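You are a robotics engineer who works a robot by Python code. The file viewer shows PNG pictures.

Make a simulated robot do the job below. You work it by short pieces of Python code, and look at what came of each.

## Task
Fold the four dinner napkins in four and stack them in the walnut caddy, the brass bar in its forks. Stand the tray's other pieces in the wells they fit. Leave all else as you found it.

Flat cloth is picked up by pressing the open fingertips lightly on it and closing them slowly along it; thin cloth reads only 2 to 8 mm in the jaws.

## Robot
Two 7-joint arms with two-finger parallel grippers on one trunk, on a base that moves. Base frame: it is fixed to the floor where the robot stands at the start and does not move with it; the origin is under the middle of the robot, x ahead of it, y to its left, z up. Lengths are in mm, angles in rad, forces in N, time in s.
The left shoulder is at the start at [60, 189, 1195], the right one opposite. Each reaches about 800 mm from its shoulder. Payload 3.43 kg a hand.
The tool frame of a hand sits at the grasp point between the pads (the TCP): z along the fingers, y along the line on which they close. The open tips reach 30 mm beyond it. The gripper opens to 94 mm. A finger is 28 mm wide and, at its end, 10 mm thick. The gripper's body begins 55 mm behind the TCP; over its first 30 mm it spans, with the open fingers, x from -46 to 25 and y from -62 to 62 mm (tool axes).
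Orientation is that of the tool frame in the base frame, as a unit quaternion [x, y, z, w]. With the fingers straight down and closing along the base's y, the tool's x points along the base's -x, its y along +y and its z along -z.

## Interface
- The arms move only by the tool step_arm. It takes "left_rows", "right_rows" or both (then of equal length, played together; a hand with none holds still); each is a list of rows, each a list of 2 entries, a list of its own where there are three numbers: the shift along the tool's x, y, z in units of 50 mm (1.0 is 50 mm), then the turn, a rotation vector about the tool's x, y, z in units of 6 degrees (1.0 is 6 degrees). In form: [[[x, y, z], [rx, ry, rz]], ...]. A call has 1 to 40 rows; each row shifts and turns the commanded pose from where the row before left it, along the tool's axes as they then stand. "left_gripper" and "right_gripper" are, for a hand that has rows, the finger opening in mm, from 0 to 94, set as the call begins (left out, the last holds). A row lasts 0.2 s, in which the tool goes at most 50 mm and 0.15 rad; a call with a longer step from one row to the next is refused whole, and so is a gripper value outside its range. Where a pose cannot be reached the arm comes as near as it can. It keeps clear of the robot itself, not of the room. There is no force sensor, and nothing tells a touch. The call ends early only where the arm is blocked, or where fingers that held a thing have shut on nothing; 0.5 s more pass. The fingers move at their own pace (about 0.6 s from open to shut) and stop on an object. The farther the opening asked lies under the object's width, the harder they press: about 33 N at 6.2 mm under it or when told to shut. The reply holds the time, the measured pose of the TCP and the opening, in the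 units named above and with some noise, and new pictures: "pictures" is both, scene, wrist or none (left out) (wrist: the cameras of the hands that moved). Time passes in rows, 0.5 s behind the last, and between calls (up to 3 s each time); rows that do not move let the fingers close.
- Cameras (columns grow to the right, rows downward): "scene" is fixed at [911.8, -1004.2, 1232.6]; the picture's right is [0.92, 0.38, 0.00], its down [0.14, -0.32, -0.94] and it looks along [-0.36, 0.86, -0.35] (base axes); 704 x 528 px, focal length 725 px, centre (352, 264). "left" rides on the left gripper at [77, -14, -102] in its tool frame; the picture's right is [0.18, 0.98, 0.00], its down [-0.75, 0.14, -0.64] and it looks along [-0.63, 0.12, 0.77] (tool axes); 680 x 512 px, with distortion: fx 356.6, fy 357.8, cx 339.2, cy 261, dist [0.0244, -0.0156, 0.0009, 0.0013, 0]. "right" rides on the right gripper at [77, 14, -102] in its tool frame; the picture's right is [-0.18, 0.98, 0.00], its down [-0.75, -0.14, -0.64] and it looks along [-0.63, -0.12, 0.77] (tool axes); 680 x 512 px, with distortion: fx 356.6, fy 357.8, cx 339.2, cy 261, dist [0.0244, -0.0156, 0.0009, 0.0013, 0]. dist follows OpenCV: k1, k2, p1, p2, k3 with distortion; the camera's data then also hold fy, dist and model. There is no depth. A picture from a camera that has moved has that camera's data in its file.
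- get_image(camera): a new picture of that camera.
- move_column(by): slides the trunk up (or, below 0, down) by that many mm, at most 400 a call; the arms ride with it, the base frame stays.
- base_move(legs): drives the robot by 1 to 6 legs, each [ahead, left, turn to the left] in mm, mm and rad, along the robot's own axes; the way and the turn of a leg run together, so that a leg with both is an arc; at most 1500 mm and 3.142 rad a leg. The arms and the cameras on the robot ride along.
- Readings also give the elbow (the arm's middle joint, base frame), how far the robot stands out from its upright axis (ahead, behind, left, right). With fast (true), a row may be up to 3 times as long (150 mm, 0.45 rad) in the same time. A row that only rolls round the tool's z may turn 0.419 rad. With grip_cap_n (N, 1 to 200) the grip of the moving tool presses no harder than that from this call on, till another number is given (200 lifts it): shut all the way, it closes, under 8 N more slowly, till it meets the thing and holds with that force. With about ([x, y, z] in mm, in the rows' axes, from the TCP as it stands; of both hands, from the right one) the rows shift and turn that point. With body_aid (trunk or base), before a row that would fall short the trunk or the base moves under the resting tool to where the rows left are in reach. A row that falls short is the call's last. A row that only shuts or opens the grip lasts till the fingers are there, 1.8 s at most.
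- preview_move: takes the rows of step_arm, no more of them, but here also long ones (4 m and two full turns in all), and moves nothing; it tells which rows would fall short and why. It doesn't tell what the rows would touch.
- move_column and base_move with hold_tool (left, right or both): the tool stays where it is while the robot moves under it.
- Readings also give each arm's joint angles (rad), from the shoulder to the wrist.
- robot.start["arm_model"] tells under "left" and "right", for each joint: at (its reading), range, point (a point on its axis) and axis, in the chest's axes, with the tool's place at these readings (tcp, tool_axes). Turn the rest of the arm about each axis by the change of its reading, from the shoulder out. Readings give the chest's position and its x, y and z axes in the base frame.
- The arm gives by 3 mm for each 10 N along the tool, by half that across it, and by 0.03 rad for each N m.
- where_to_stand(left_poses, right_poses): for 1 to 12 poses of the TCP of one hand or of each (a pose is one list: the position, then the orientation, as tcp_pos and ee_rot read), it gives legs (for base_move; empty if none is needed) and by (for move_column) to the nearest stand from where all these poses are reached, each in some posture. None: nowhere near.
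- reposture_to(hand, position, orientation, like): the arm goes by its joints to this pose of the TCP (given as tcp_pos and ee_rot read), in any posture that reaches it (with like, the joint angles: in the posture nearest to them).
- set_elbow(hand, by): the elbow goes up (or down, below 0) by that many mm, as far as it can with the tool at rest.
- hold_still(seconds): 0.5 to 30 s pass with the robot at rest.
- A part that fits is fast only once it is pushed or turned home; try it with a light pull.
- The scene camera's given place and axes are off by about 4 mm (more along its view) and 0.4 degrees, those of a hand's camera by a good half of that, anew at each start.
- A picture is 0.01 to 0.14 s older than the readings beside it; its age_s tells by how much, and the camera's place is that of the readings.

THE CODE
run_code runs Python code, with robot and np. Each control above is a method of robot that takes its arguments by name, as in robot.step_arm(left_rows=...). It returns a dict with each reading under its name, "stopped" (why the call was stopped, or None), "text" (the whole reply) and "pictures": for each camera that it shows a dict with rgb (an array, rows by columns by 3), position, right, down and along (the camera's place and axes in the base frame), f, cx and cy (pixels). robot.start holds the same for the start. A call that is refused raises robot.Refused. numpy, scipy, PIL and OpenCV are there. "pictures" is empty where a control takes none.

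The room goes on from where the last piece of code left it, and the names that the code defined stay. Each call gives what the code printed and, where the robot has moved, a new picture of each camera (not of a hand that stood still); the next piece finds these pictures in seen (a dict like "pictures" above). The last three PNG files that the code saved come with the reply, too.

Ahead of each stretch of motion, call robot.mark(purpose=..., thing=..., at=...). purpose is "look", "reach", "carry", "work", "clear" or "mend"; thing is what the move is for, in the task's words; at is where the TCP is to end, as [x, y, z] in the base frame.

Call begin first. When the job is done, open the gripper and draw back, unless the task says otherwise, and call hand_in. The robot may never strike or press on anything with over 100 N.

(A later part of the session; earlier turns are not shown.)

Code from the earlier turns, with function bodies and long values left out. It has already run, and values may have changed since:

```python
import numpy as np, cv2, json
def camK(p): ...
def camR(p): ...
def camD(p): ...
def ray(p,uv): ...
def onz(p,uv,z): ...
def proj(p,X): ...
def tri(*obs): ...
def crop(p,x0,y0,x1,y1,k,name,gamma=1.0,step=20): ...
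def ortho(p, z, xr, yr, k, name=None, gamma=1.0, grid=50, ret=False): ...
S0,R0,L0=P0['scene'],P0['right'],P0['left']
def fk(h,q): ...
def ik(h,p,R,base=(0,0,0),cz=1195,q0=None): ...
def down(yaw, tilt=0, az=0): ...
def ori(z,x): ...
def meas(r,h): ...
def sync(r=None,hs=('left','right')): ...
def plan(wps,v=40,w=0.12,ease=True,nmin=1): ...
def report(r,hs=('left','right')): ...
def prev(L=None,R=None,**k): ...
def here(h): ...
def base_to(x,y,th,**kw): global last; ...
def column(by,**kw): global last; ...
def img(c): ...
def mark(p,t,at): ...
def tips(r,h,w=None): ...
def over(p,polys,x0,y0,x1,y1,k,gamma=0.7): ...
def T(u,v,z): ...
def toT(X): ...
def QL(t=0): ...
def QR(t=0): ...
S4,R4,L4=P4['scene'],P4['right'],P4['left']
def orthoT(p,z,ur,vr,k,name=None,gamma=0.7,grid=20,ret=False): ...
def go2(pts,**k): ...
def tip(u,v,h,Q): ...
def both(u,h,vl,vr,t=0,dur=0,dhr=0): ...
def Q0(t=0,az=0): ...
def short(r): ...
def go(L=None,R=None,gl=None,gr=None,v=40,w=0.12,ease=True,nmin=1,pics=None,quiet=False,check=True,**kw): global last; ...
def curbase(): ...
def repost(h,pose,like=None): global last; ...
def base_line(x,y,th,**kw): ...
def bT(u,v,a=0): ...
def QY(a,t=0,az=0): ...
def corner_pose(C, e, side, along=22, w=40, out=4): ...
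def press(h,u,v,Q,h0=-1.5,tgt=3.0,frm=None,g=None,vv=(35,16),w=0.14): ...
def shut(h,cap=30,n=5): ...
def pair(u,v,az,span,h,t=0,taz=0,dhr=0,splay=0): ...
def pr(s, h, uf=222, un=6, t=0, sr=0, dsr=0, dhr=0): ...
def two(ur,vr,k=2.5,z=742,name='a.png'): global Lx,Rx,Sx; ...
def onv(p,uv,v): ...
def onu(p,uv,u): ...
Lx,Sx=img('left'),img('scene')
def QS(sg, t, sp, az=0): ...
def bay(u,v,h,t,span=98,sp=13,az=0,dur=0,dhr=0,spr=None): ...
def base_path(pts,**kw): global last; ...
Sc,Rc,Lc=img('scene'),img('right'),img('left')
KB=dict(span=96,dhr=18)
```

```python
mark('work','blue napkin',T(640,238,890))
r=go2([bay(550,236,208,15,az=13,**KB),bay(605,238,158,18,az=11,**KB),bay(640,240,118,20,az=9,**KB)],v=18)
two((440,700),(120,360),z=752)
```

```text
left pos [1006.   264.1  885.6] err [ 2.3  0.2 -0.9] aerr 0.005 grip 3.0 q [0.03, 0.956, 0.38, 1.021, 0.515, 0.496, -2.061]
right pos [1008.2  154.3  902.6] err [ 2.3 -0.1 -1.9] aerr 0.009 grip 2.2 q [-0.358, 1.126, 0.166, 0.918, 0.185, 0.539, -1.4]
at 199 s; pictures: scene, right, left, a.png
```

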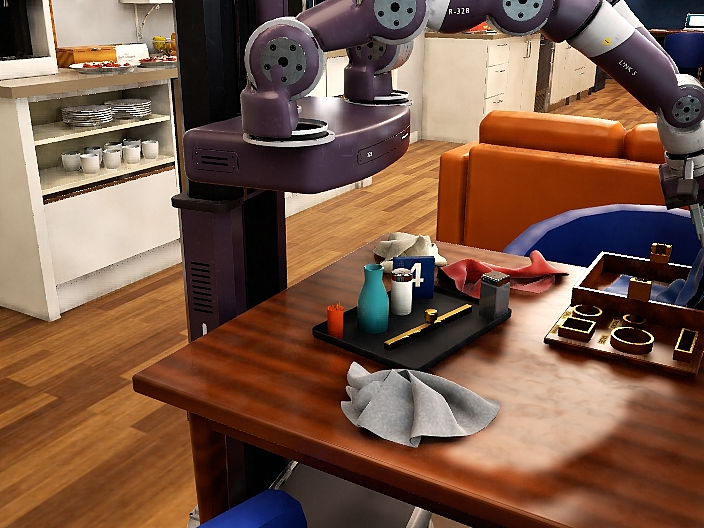

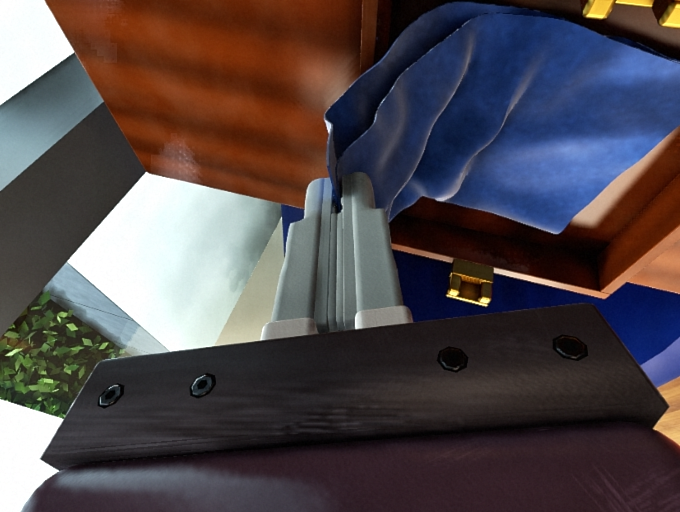

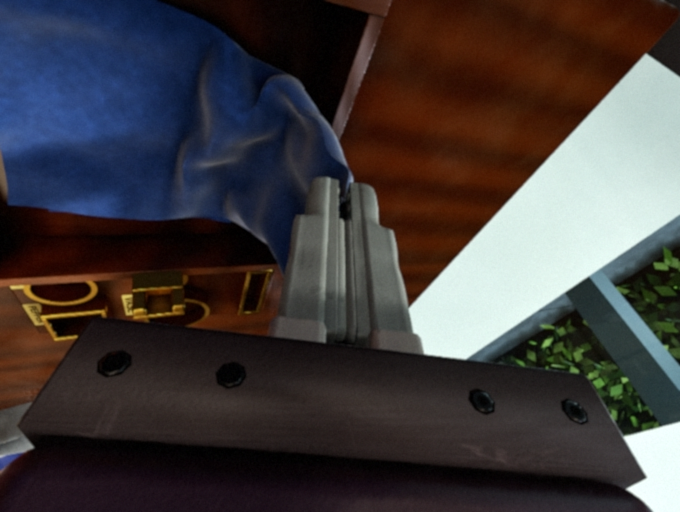

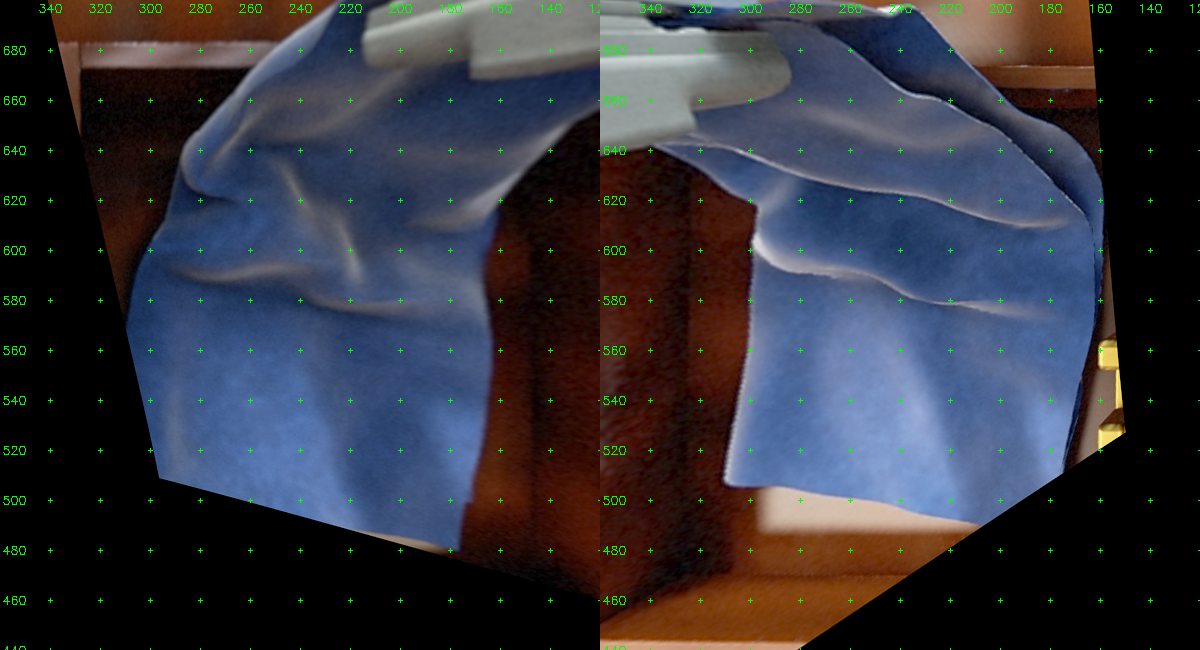

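```python
def lr(l,r_,t=18,az=0,sp=13): return tip(*l,QS(1,t,sp,az)),tip(*r_,QS(-1,t,sp,az))
mark('work','blue napkin',T(530,243,806))
r=go2([lr((648,284,100),(630,191,117),20,-2),lr((599,286,90),(566,196,105),20,-8),lr((570,288,66),(532,199,75),20,-10),lr((549,289,36),(511,200,36),20,-10)],v=15)
two((440,700),(120,360),z=760)
```

```text
left pos [925.7 280.4 803.3] err [ 1.8  0.6 -1.2] aerr 0.005 grip 3.0 q [0.113, 0.939, 0.625, 1.063, 0.895, 0.456, -2.859]
right pos [872.6 184.4 804.2] err [ 2.7  0.4 -0.3] aerr 0.005 grip 2.2 q [-0.599, 0.846, 0.789, 0.991, -0.826, 0.18, 0.103]
at 203 s; pictures: scene, right, left, a.png
```

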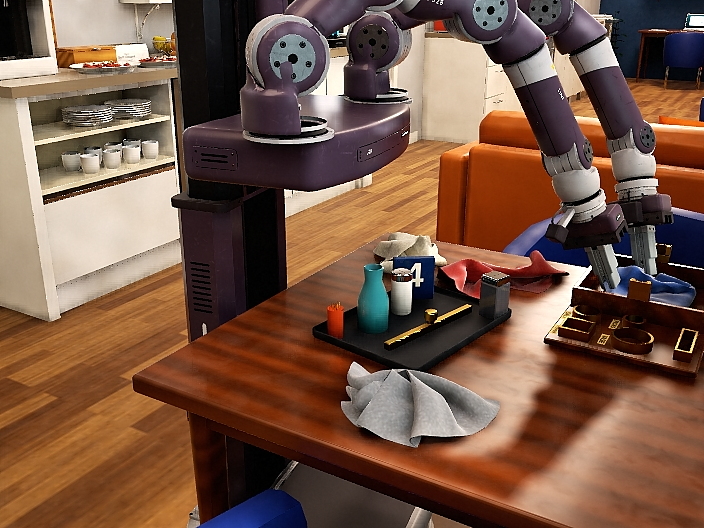

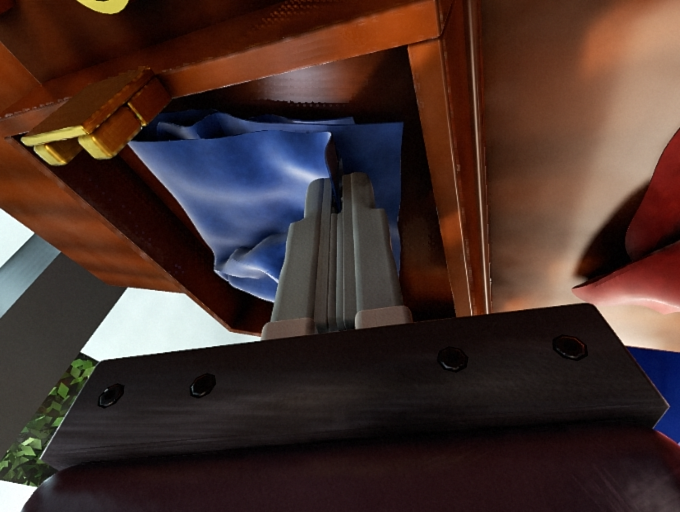

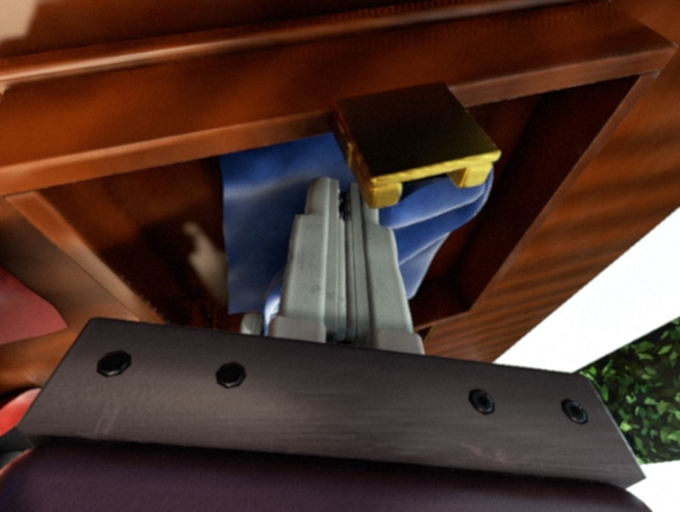

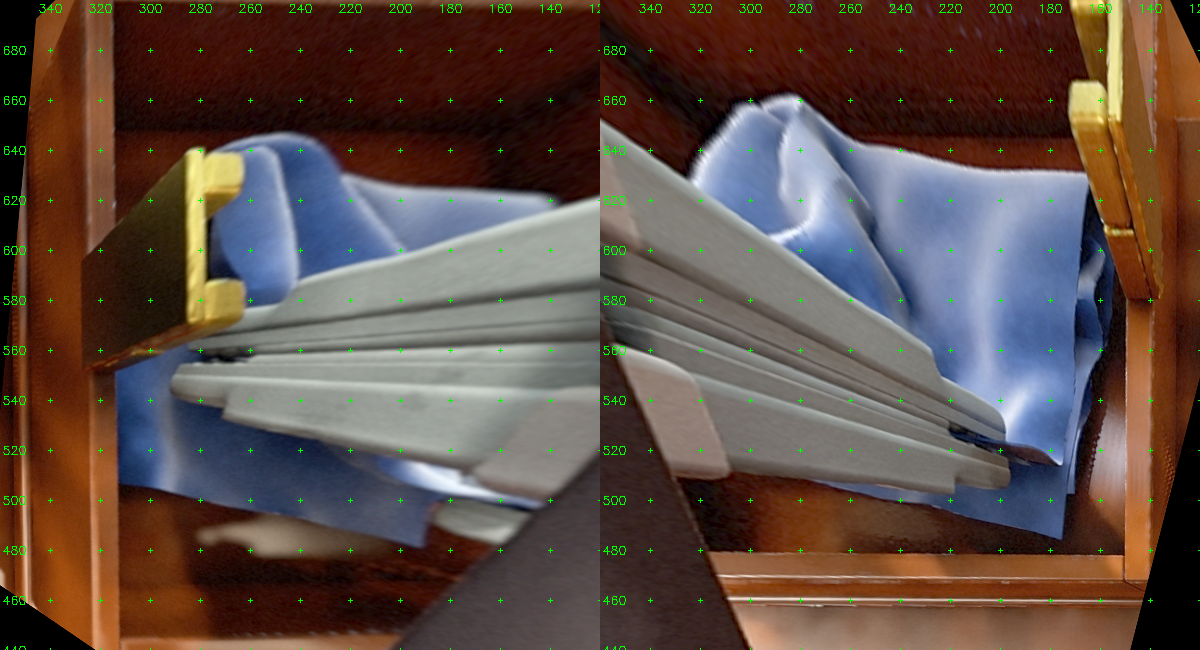

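```python
r=go2([lr((535,291,35),(509,199,34),20,-6)],v=8,quiet=True)
mark('clear','blue napkin',T(500,243,910))
r=go(L=here('left'),R=here('right'),gl=22,gr=22,nmin=2,ease=False,quiet=True)
r=go2([lr((524,294,58),(499,196,58),20,-6),lr((520,305,135),(510,180,135),12,-2,8)],v=25)
two((440,700),(120,360),z=765)
crop(Sx,540,220,704,340,7,'b.png',0.6)
```

```text
left pos [901.7 296.6 904. ] err [ 2.3  1.3 -1.1] aerr 0.004 grip 21.8 q [0.086, 0.625, 0.559, 1.339, 0.403, 0.49, -2.208]
right pos [872.6 164.2 903.9] err [ 1.6 -0.4 -1.2] aerr 0.003 grip 22.2 q [-0.525, 0.792, 0.29, 1.436, -0.087, 0.374, -0.794]
at 207 s; pictures: scene, right, left, a.png, b.png
```

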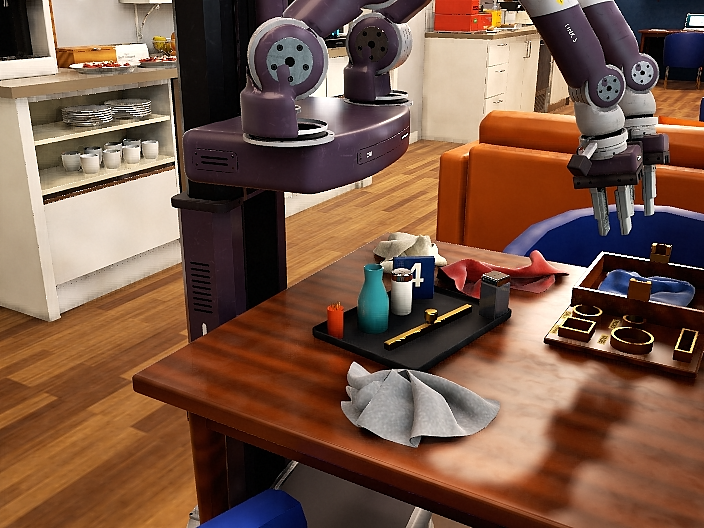

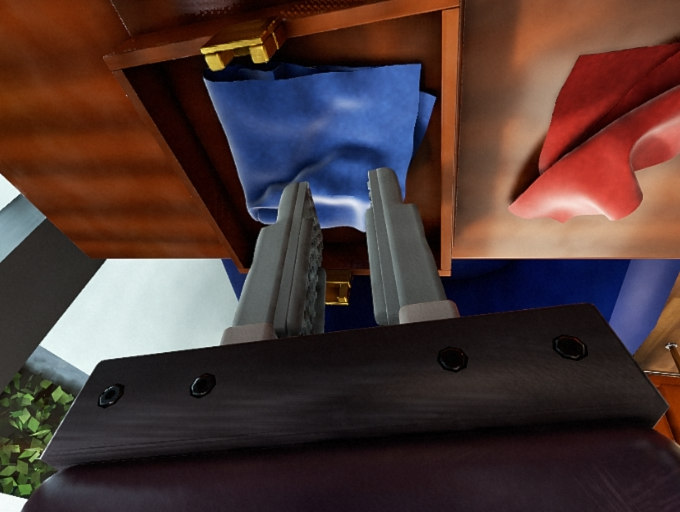

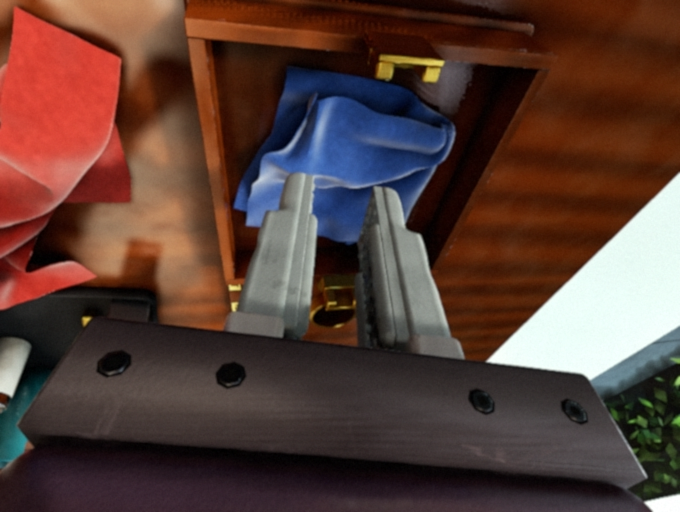

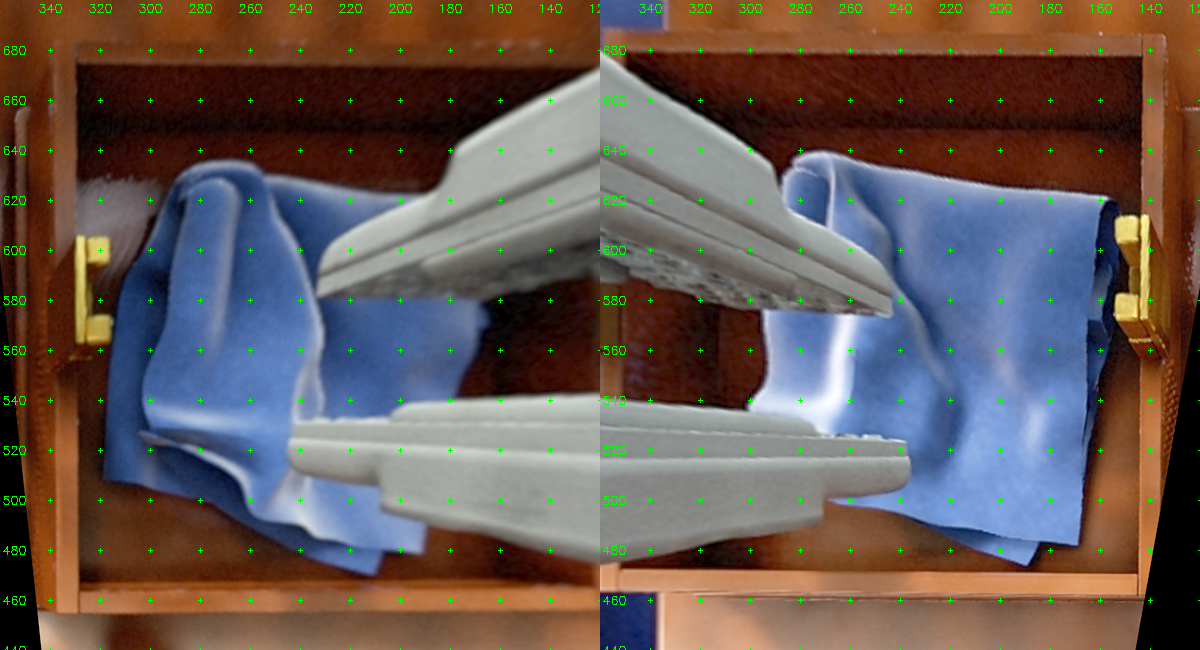

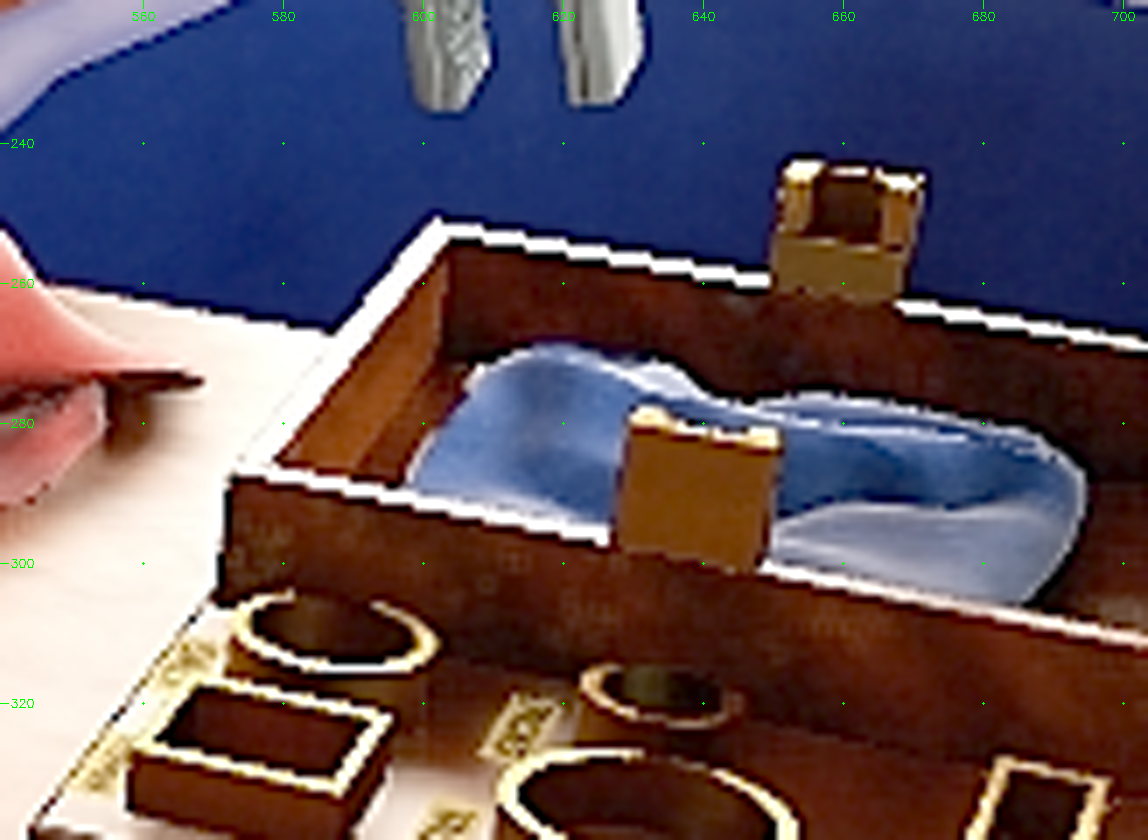

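```python
mark('work','blue napkin',tip(570,268,15,QS(1,8,0))[0])
r=go(L=[tip(555,275,75,QS(1,8,3)),tip(568,268,16,QS(1,8,0))],R=[tip(480,100,160,QS(-1,12,4)),tip(470,40,185,QS(-1,10,0))],gl=60,v=[30,16])
mark('clear','blue napkin',tip(470,230,200,QL(8))[0])
r=go(L=[tip(560,268,70,QS(1,8,0)),tip(470,235,200,QL(8))],v=38)
two((200,700),(-120,380),k=1.5,z=755)
crop(Sx,540,220,704,340,7,'b.png',0.6)
```

```text
left pos [945.9 247.4 790.4] err [ 2.8 -0.1  3.7] aerr 0.012 grip 59.9 q [-0.086, 1.124, 0.396, 0.977, 0.016, 0.518, -1.656]
right pos [816.   34.8 954.6] err [ 2.1 -0.3 -0.9] aerr 0.008 grip 22.2 q [-0.349, 0.442, 0.374, 1.806, -0.229, 0.38, -0.859]
left pos [844.3 228.9 969.3] err [ 2.7  0.7 -1.4] aerr 0.003 grip 59.9 q [-0.15, 0.356, 0.538, 1.602, 0.003, 0.506, -1.58]
at 211 s; pictures: scene, right, left, a.png, b.png
```

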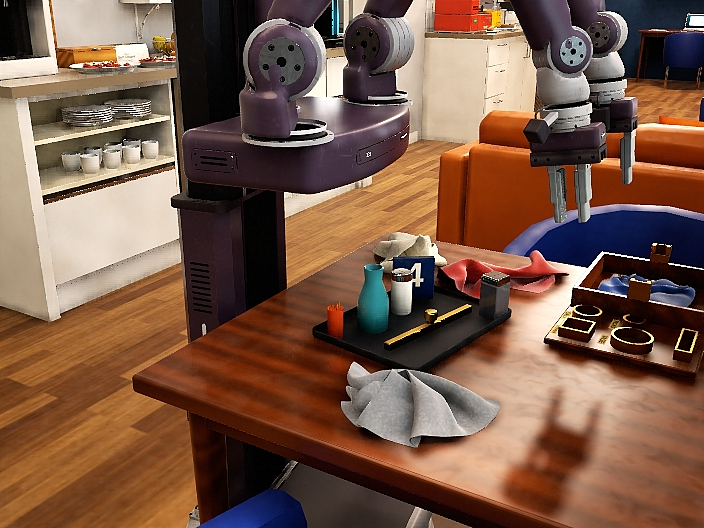

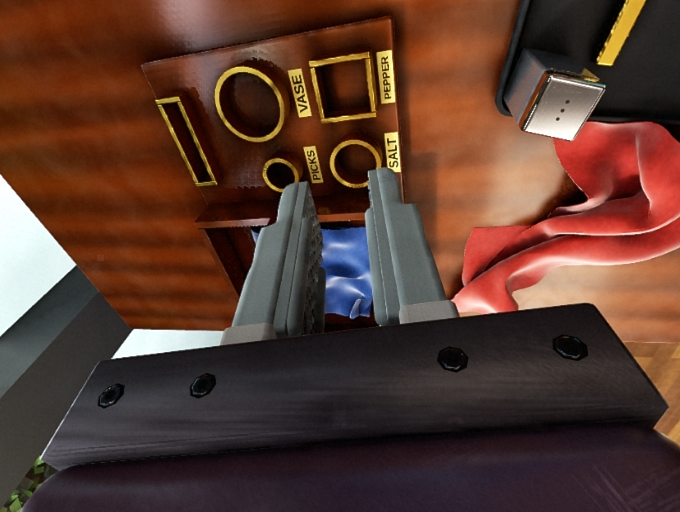

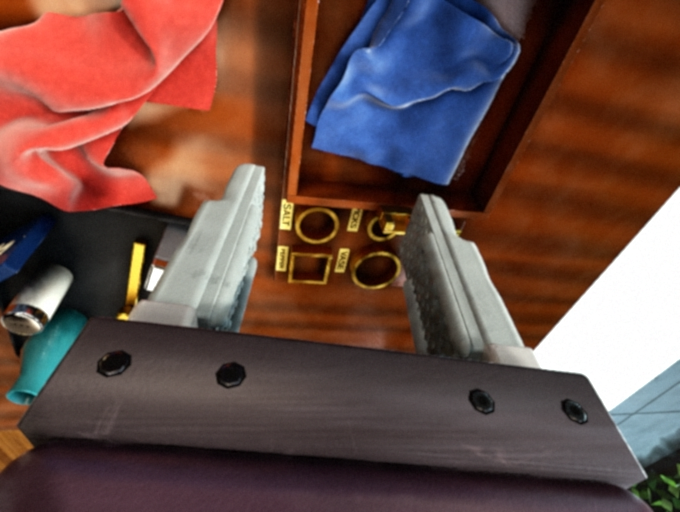

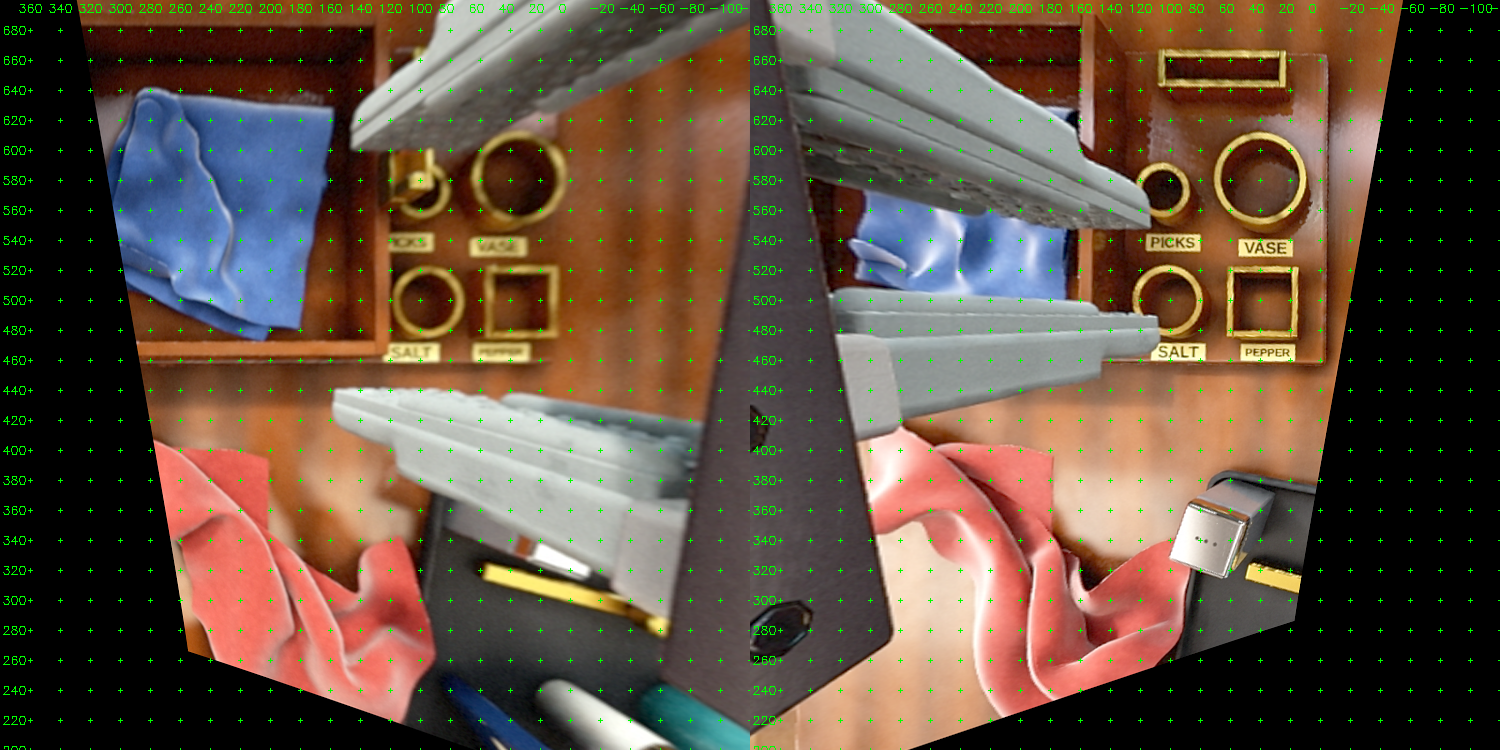

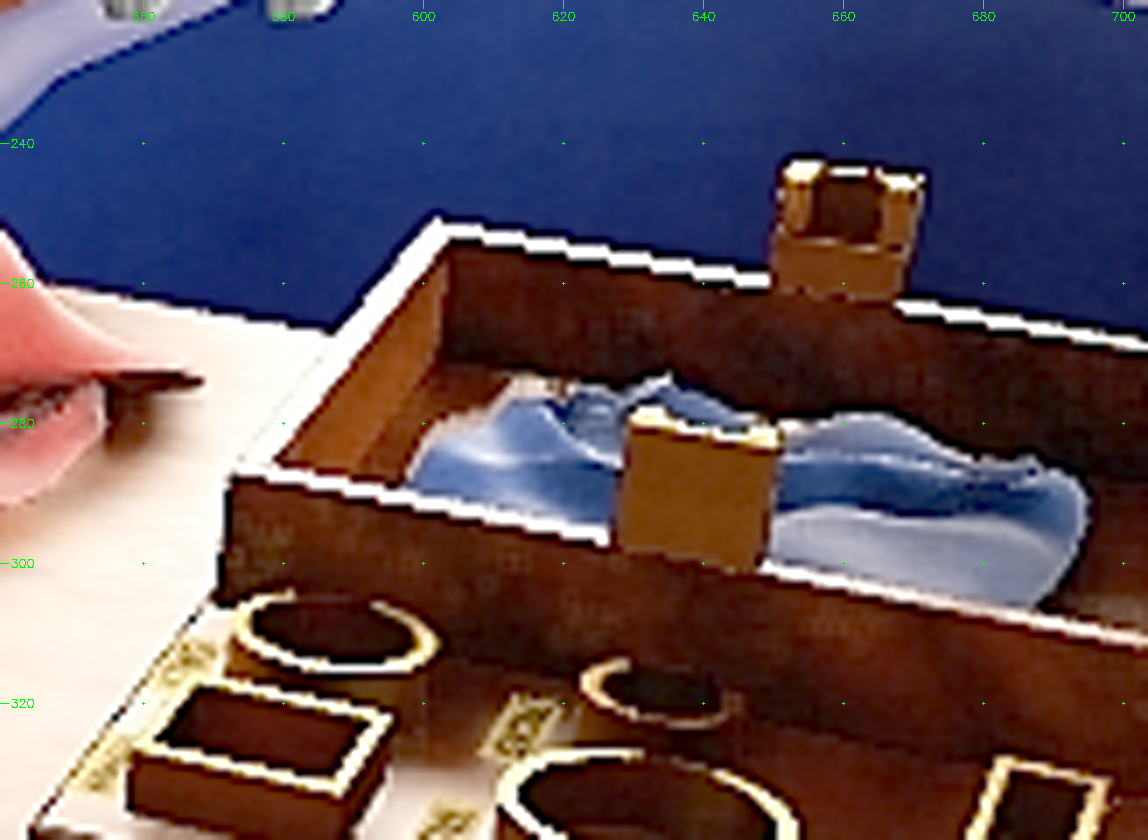

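```python
from PIL import Image
S=img('scene'); Lp=img('left'); Rp=img('right')
Image.fromarray(S['rgb']).resize((1408,1056),Image.LANCZOS).save('s.png')
Image.fromarray(np.hstack([Lp['rgb'],Rp['rgb']])).save('lr.png')
```

```text
at 211 s; pictures: s.png, lr.png
```

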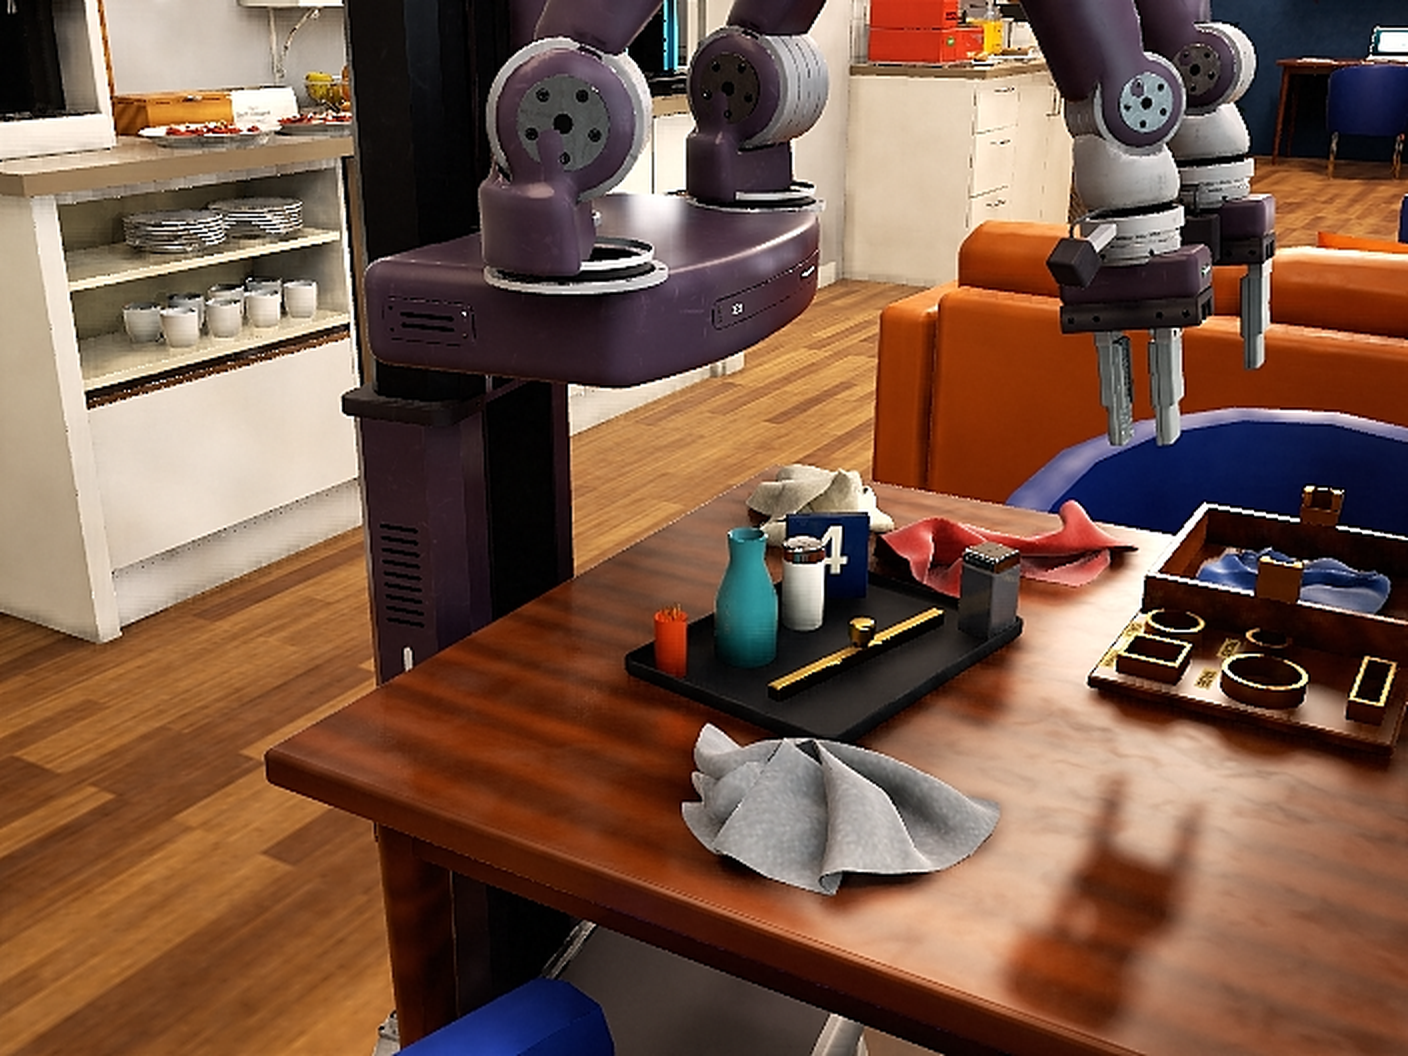

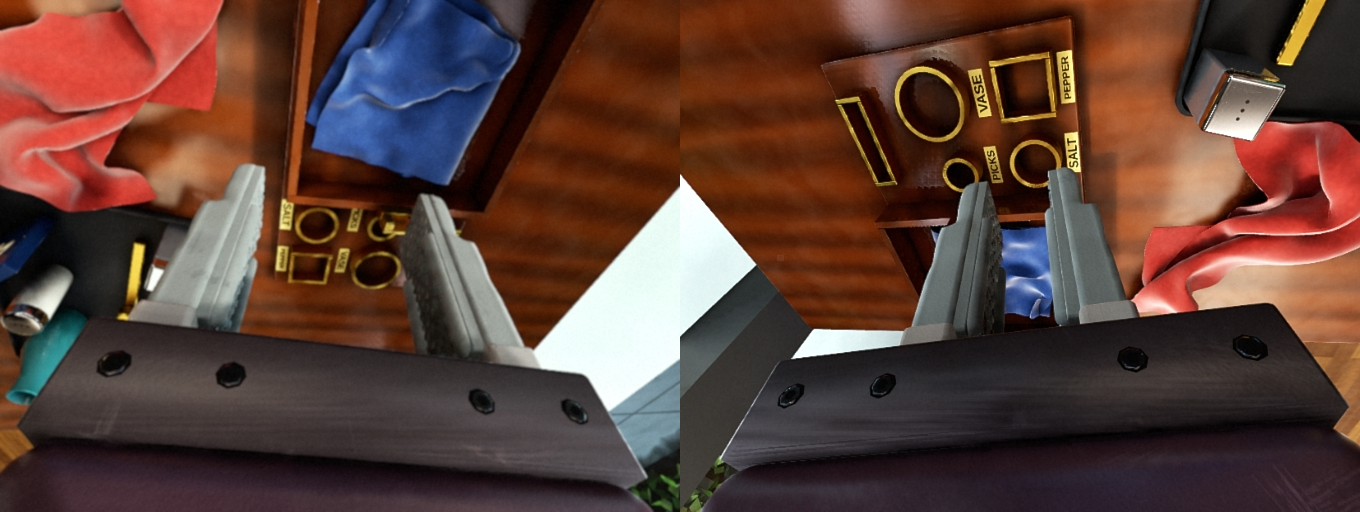

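```python
pics={k:v for k,v in globals().items() if isinstance(v,dict) and 'rgb' in v and 'position' in v}
for k,p in pics.items(): print(k,toT(p['position']).round(),np.round(p['along'],2))
crop(S,420,235,590,315,8,'a.png',0.8,10)
crop(Lp,0,0,260,240,4,'b.png',0.9)
crop(Rp,440,100,680,330,4,'c.png',0.9)
```

```text
S0 [ 704. -976. 1233.] [-0.4  0.9 -0.3]
R0 [ -39. -276. 1100.] [ 0.6 -0.1 -0.8]
L0 [  24.   98. 1038.] [ 0.6  0.1 -0.8]
S1 [ 704. -976. 1233.] [-0.4  0.9 -0.3]
R1 [ 108. -343.  981.] [ 0.7 -0.  -0.8]
L1 [ 135. -133.  994.] [ 0.5 -0.5 -0.8]
L2 [ 143. -130.  875.] [ 0.4 -0.5 -0.8]
S2 [ 704. -976. 1233.] [-0.4  0.9 -0.3]
L3 [ 117.  -78. 1014.] [ 0.2 -0.6 -0.8]
R2 [ 108. -343.  982.] [ 0.7 -0.  -0.8]
R3 [ 221. -332.  958.] [ 0.1  0.6 -0.8]
S3 [ 704. -976. 1233.] [-0.4  0.9 -0.3]
S4 [ 704. -976. 1233.] [-0.4  0.9 -0.3]
R4 [  23. -213. 1182.] [ 0.2  0.6 -0.8]
L4 [  23.  154. 1184.] [ 0.  -0.6 -0.8]
S5 [ 704. -976. 1233.] [-0.4  0.9 -0.3]
R5 [  15. -313. 1005.] [ 0.2  0.6 -0.8]
L5 [-18.  74. 998.] [ 0.5 -0.5 -0.8]
L6 [  2. -76. 924.] [ 0.6  0.  -0.8]
S6 [ 704. -976. 1233.] [-0.4  0.9 -0.3]
S7 [ 704. -976. 1233.] [-0.4  0.9 -0.3]
R7 [ 171. -459.  932.] [ 0.1  0.5 -0.9]
L7 [ -22. -223.  968.] [ 0.4 -0.5 -0.8]
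S8 [ 704. -976. 1233.] [-0.4  0.9 -0.3]
R8 [ -51. -211. 1001.] [ 0.5 -0.2 -0.8]
L8 [ 302. -209.  994.] [-0.7 -0.  -0.8]
Sx [ 704. -976. 1233.] [-0.4  0.9 -0.3]
Rx [ 437.  -38. 1052.] [ 0.3  0.6 -0.7]
Lx [ 440.  314. 1069.] [ 0.1 -0.7 -0.7]
Sc [ 704. -976. 1233.] [-0.4  0.9 -0.3]
Rc [ 378.   79. 1189.] [ 0.4  0.8 -0.5]
Lc [ 375.  388. 1179.] [ 0.2 -0.8 -0.6]
S [ 704. -976. 1233.] [-0.4  0.9 -0.3]
Lp [ 440.  314. 1069.] [ 0.1 -0.7 -0.7]
Rp [ 437.  -38. 1052.] [ 0.3  0.6 -0.7]
at 211 s; pictures: a.png, b.png, c.png
```

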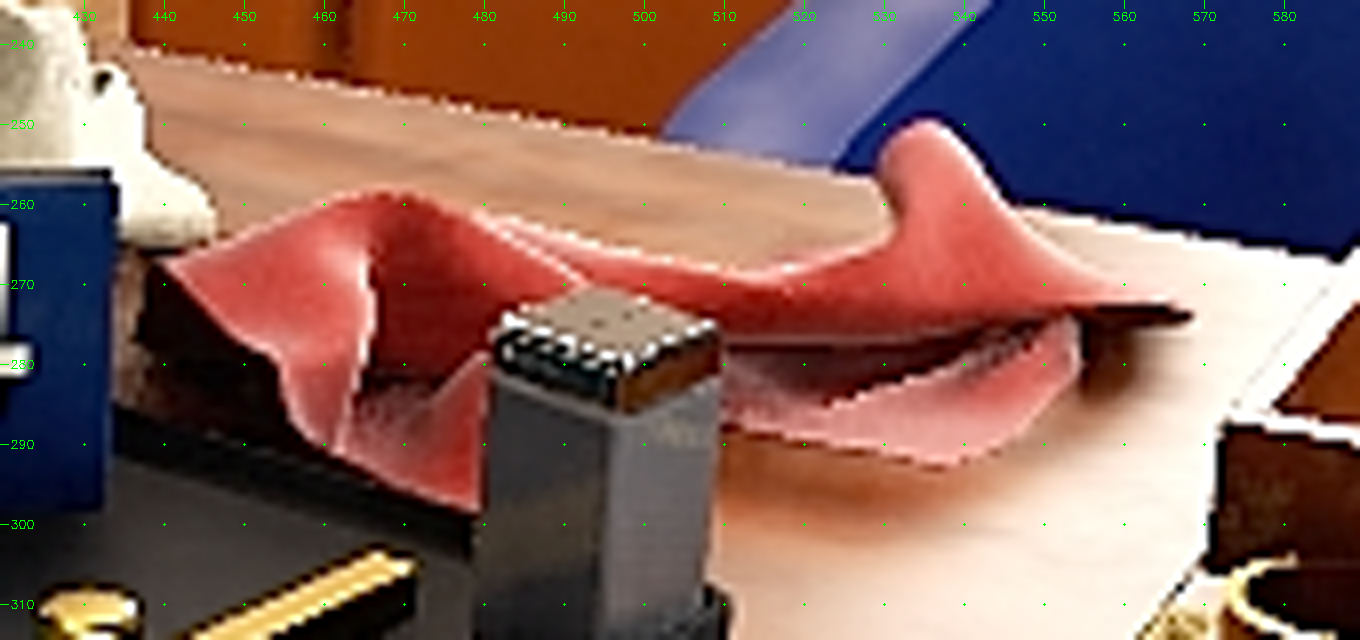

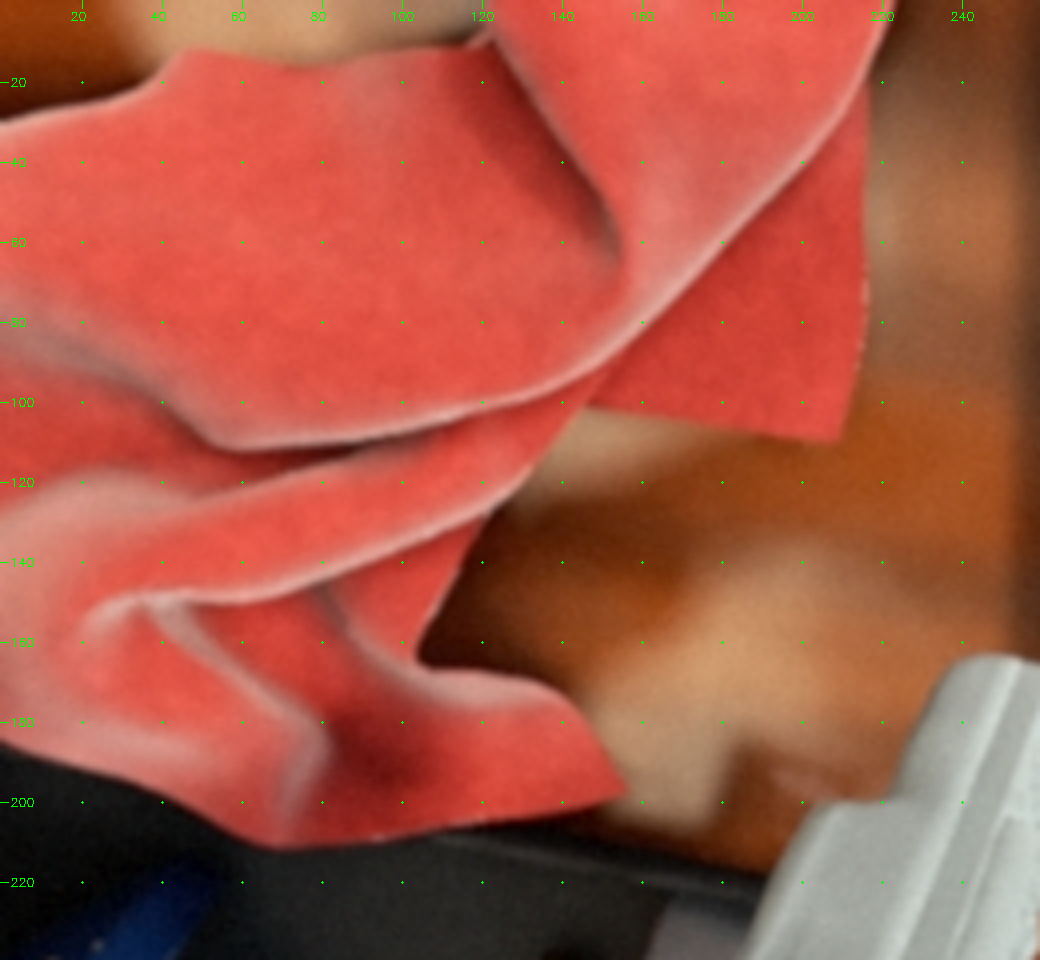

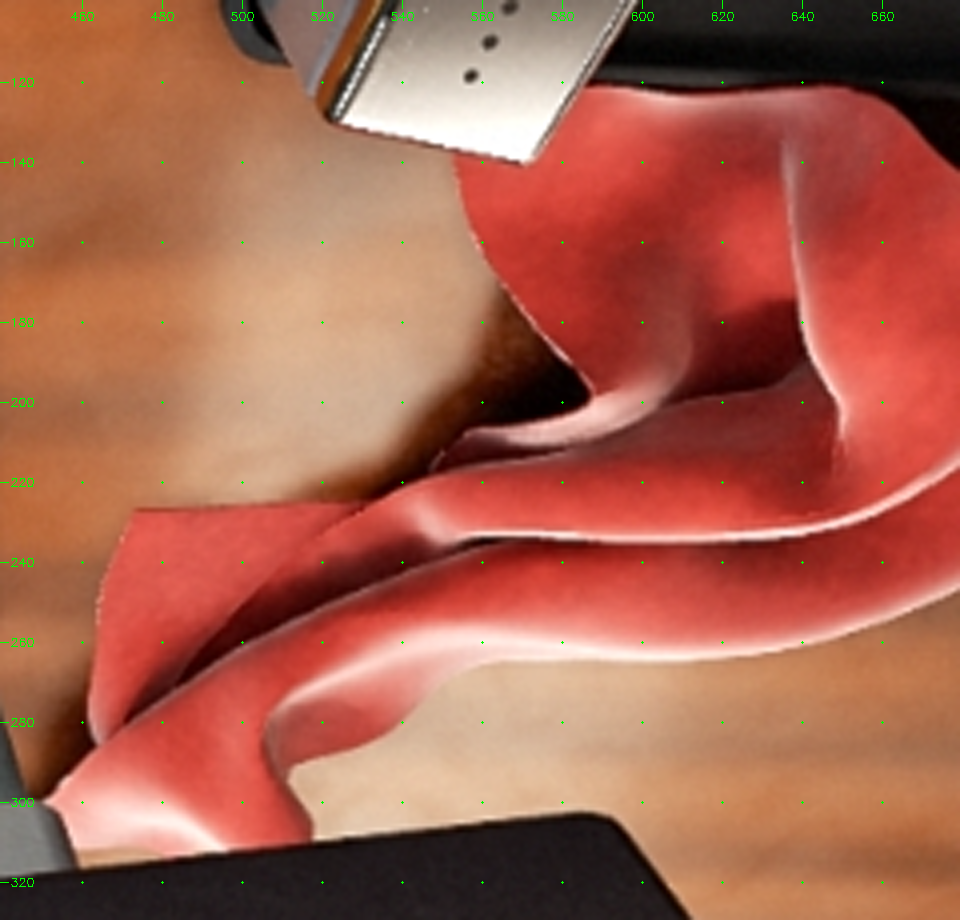

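```python
Image.fromarray(np.hstack([L4['rgb'],R4['rgb']])).save('a.png')
Image.fromarray(np.hstack([Lc['rgb'],Rc['rgb']])).save('b.png')
Image.fromarray(np.hstack([L0['rgb'],R0['rgb']])).save('c.png')
```

```text
at 211 s; pictures: a.png, b.png, c.png
```

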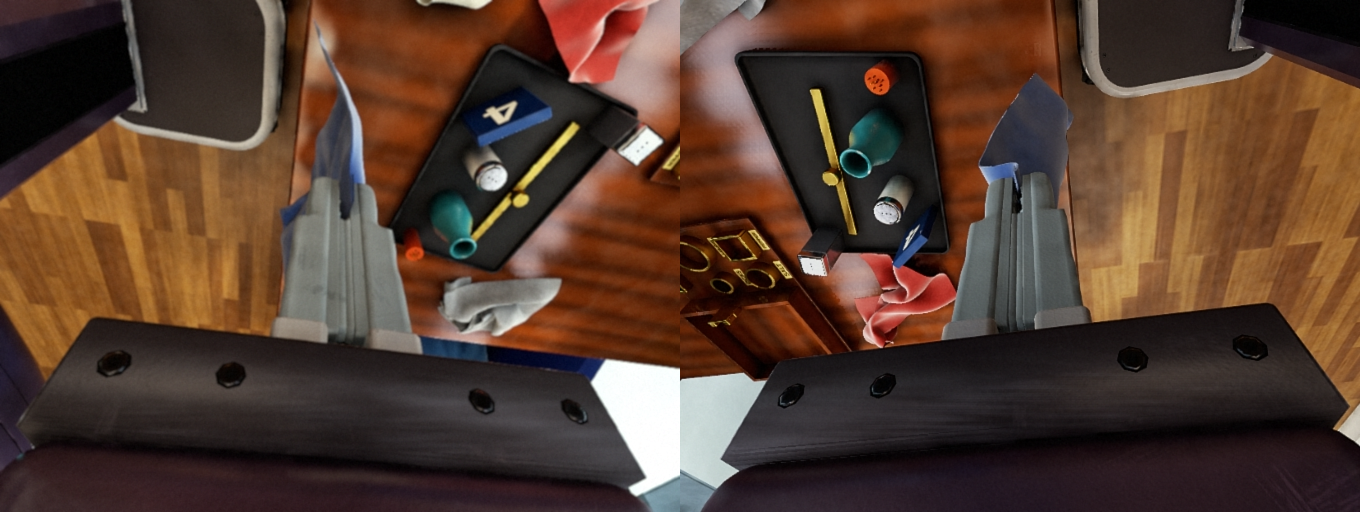

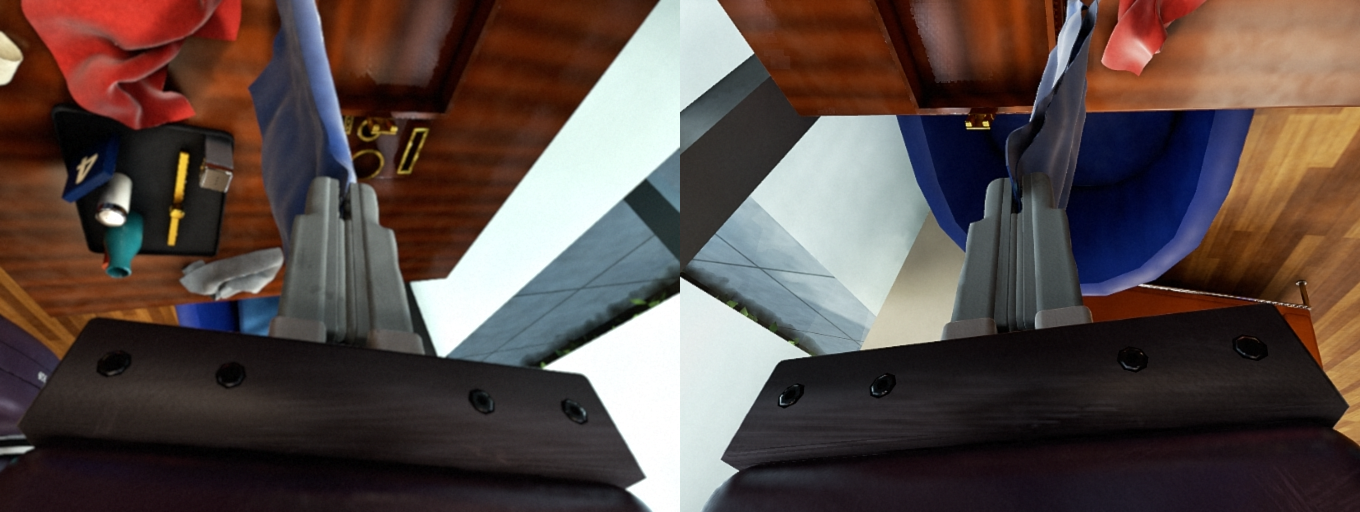

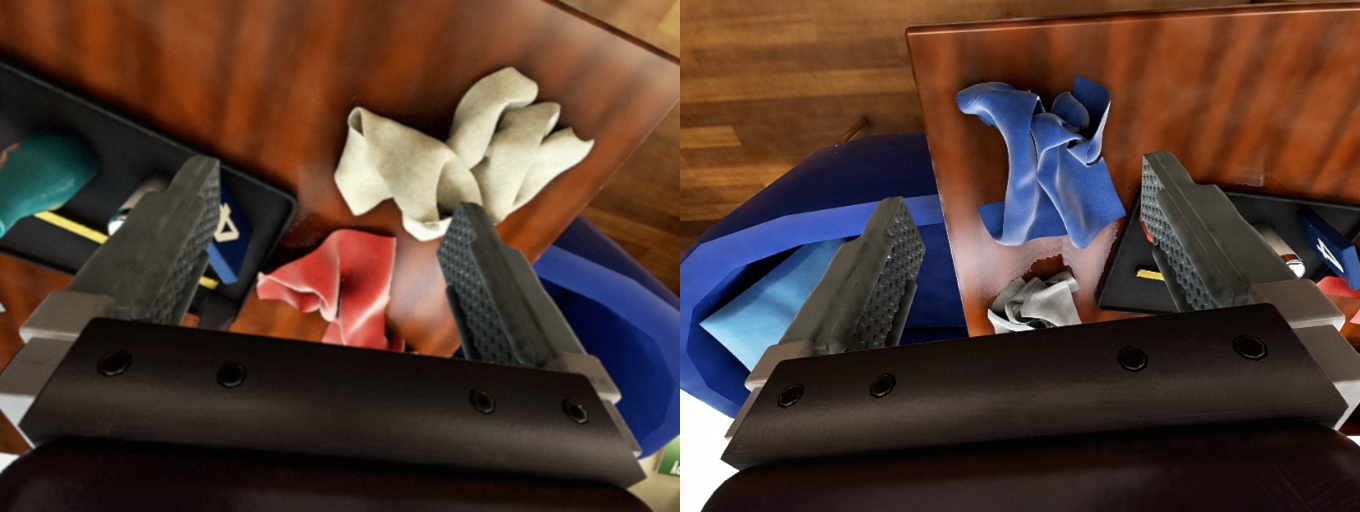

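```python
ims=[orthoT(p,748,(180,450),(70,370),2.0,None,0.8,20,True) for p in (L0,R4,Lc,Rc,Lp,Rp)]
print(ims[0].shape)
Image.fromarray(np.vstack([np.hstack(ims[:3]),np.hstack(ims[3:])])).save('a.png')
crop(R4,160,240,290,360,8,'b.png',0.9,10)
crop(Rc,400,0,540,90,8,'c.png',0.9,10)
```

```text
(540, 600, 3)
at 211 s; pictures: a.png, b.png, c.png
```

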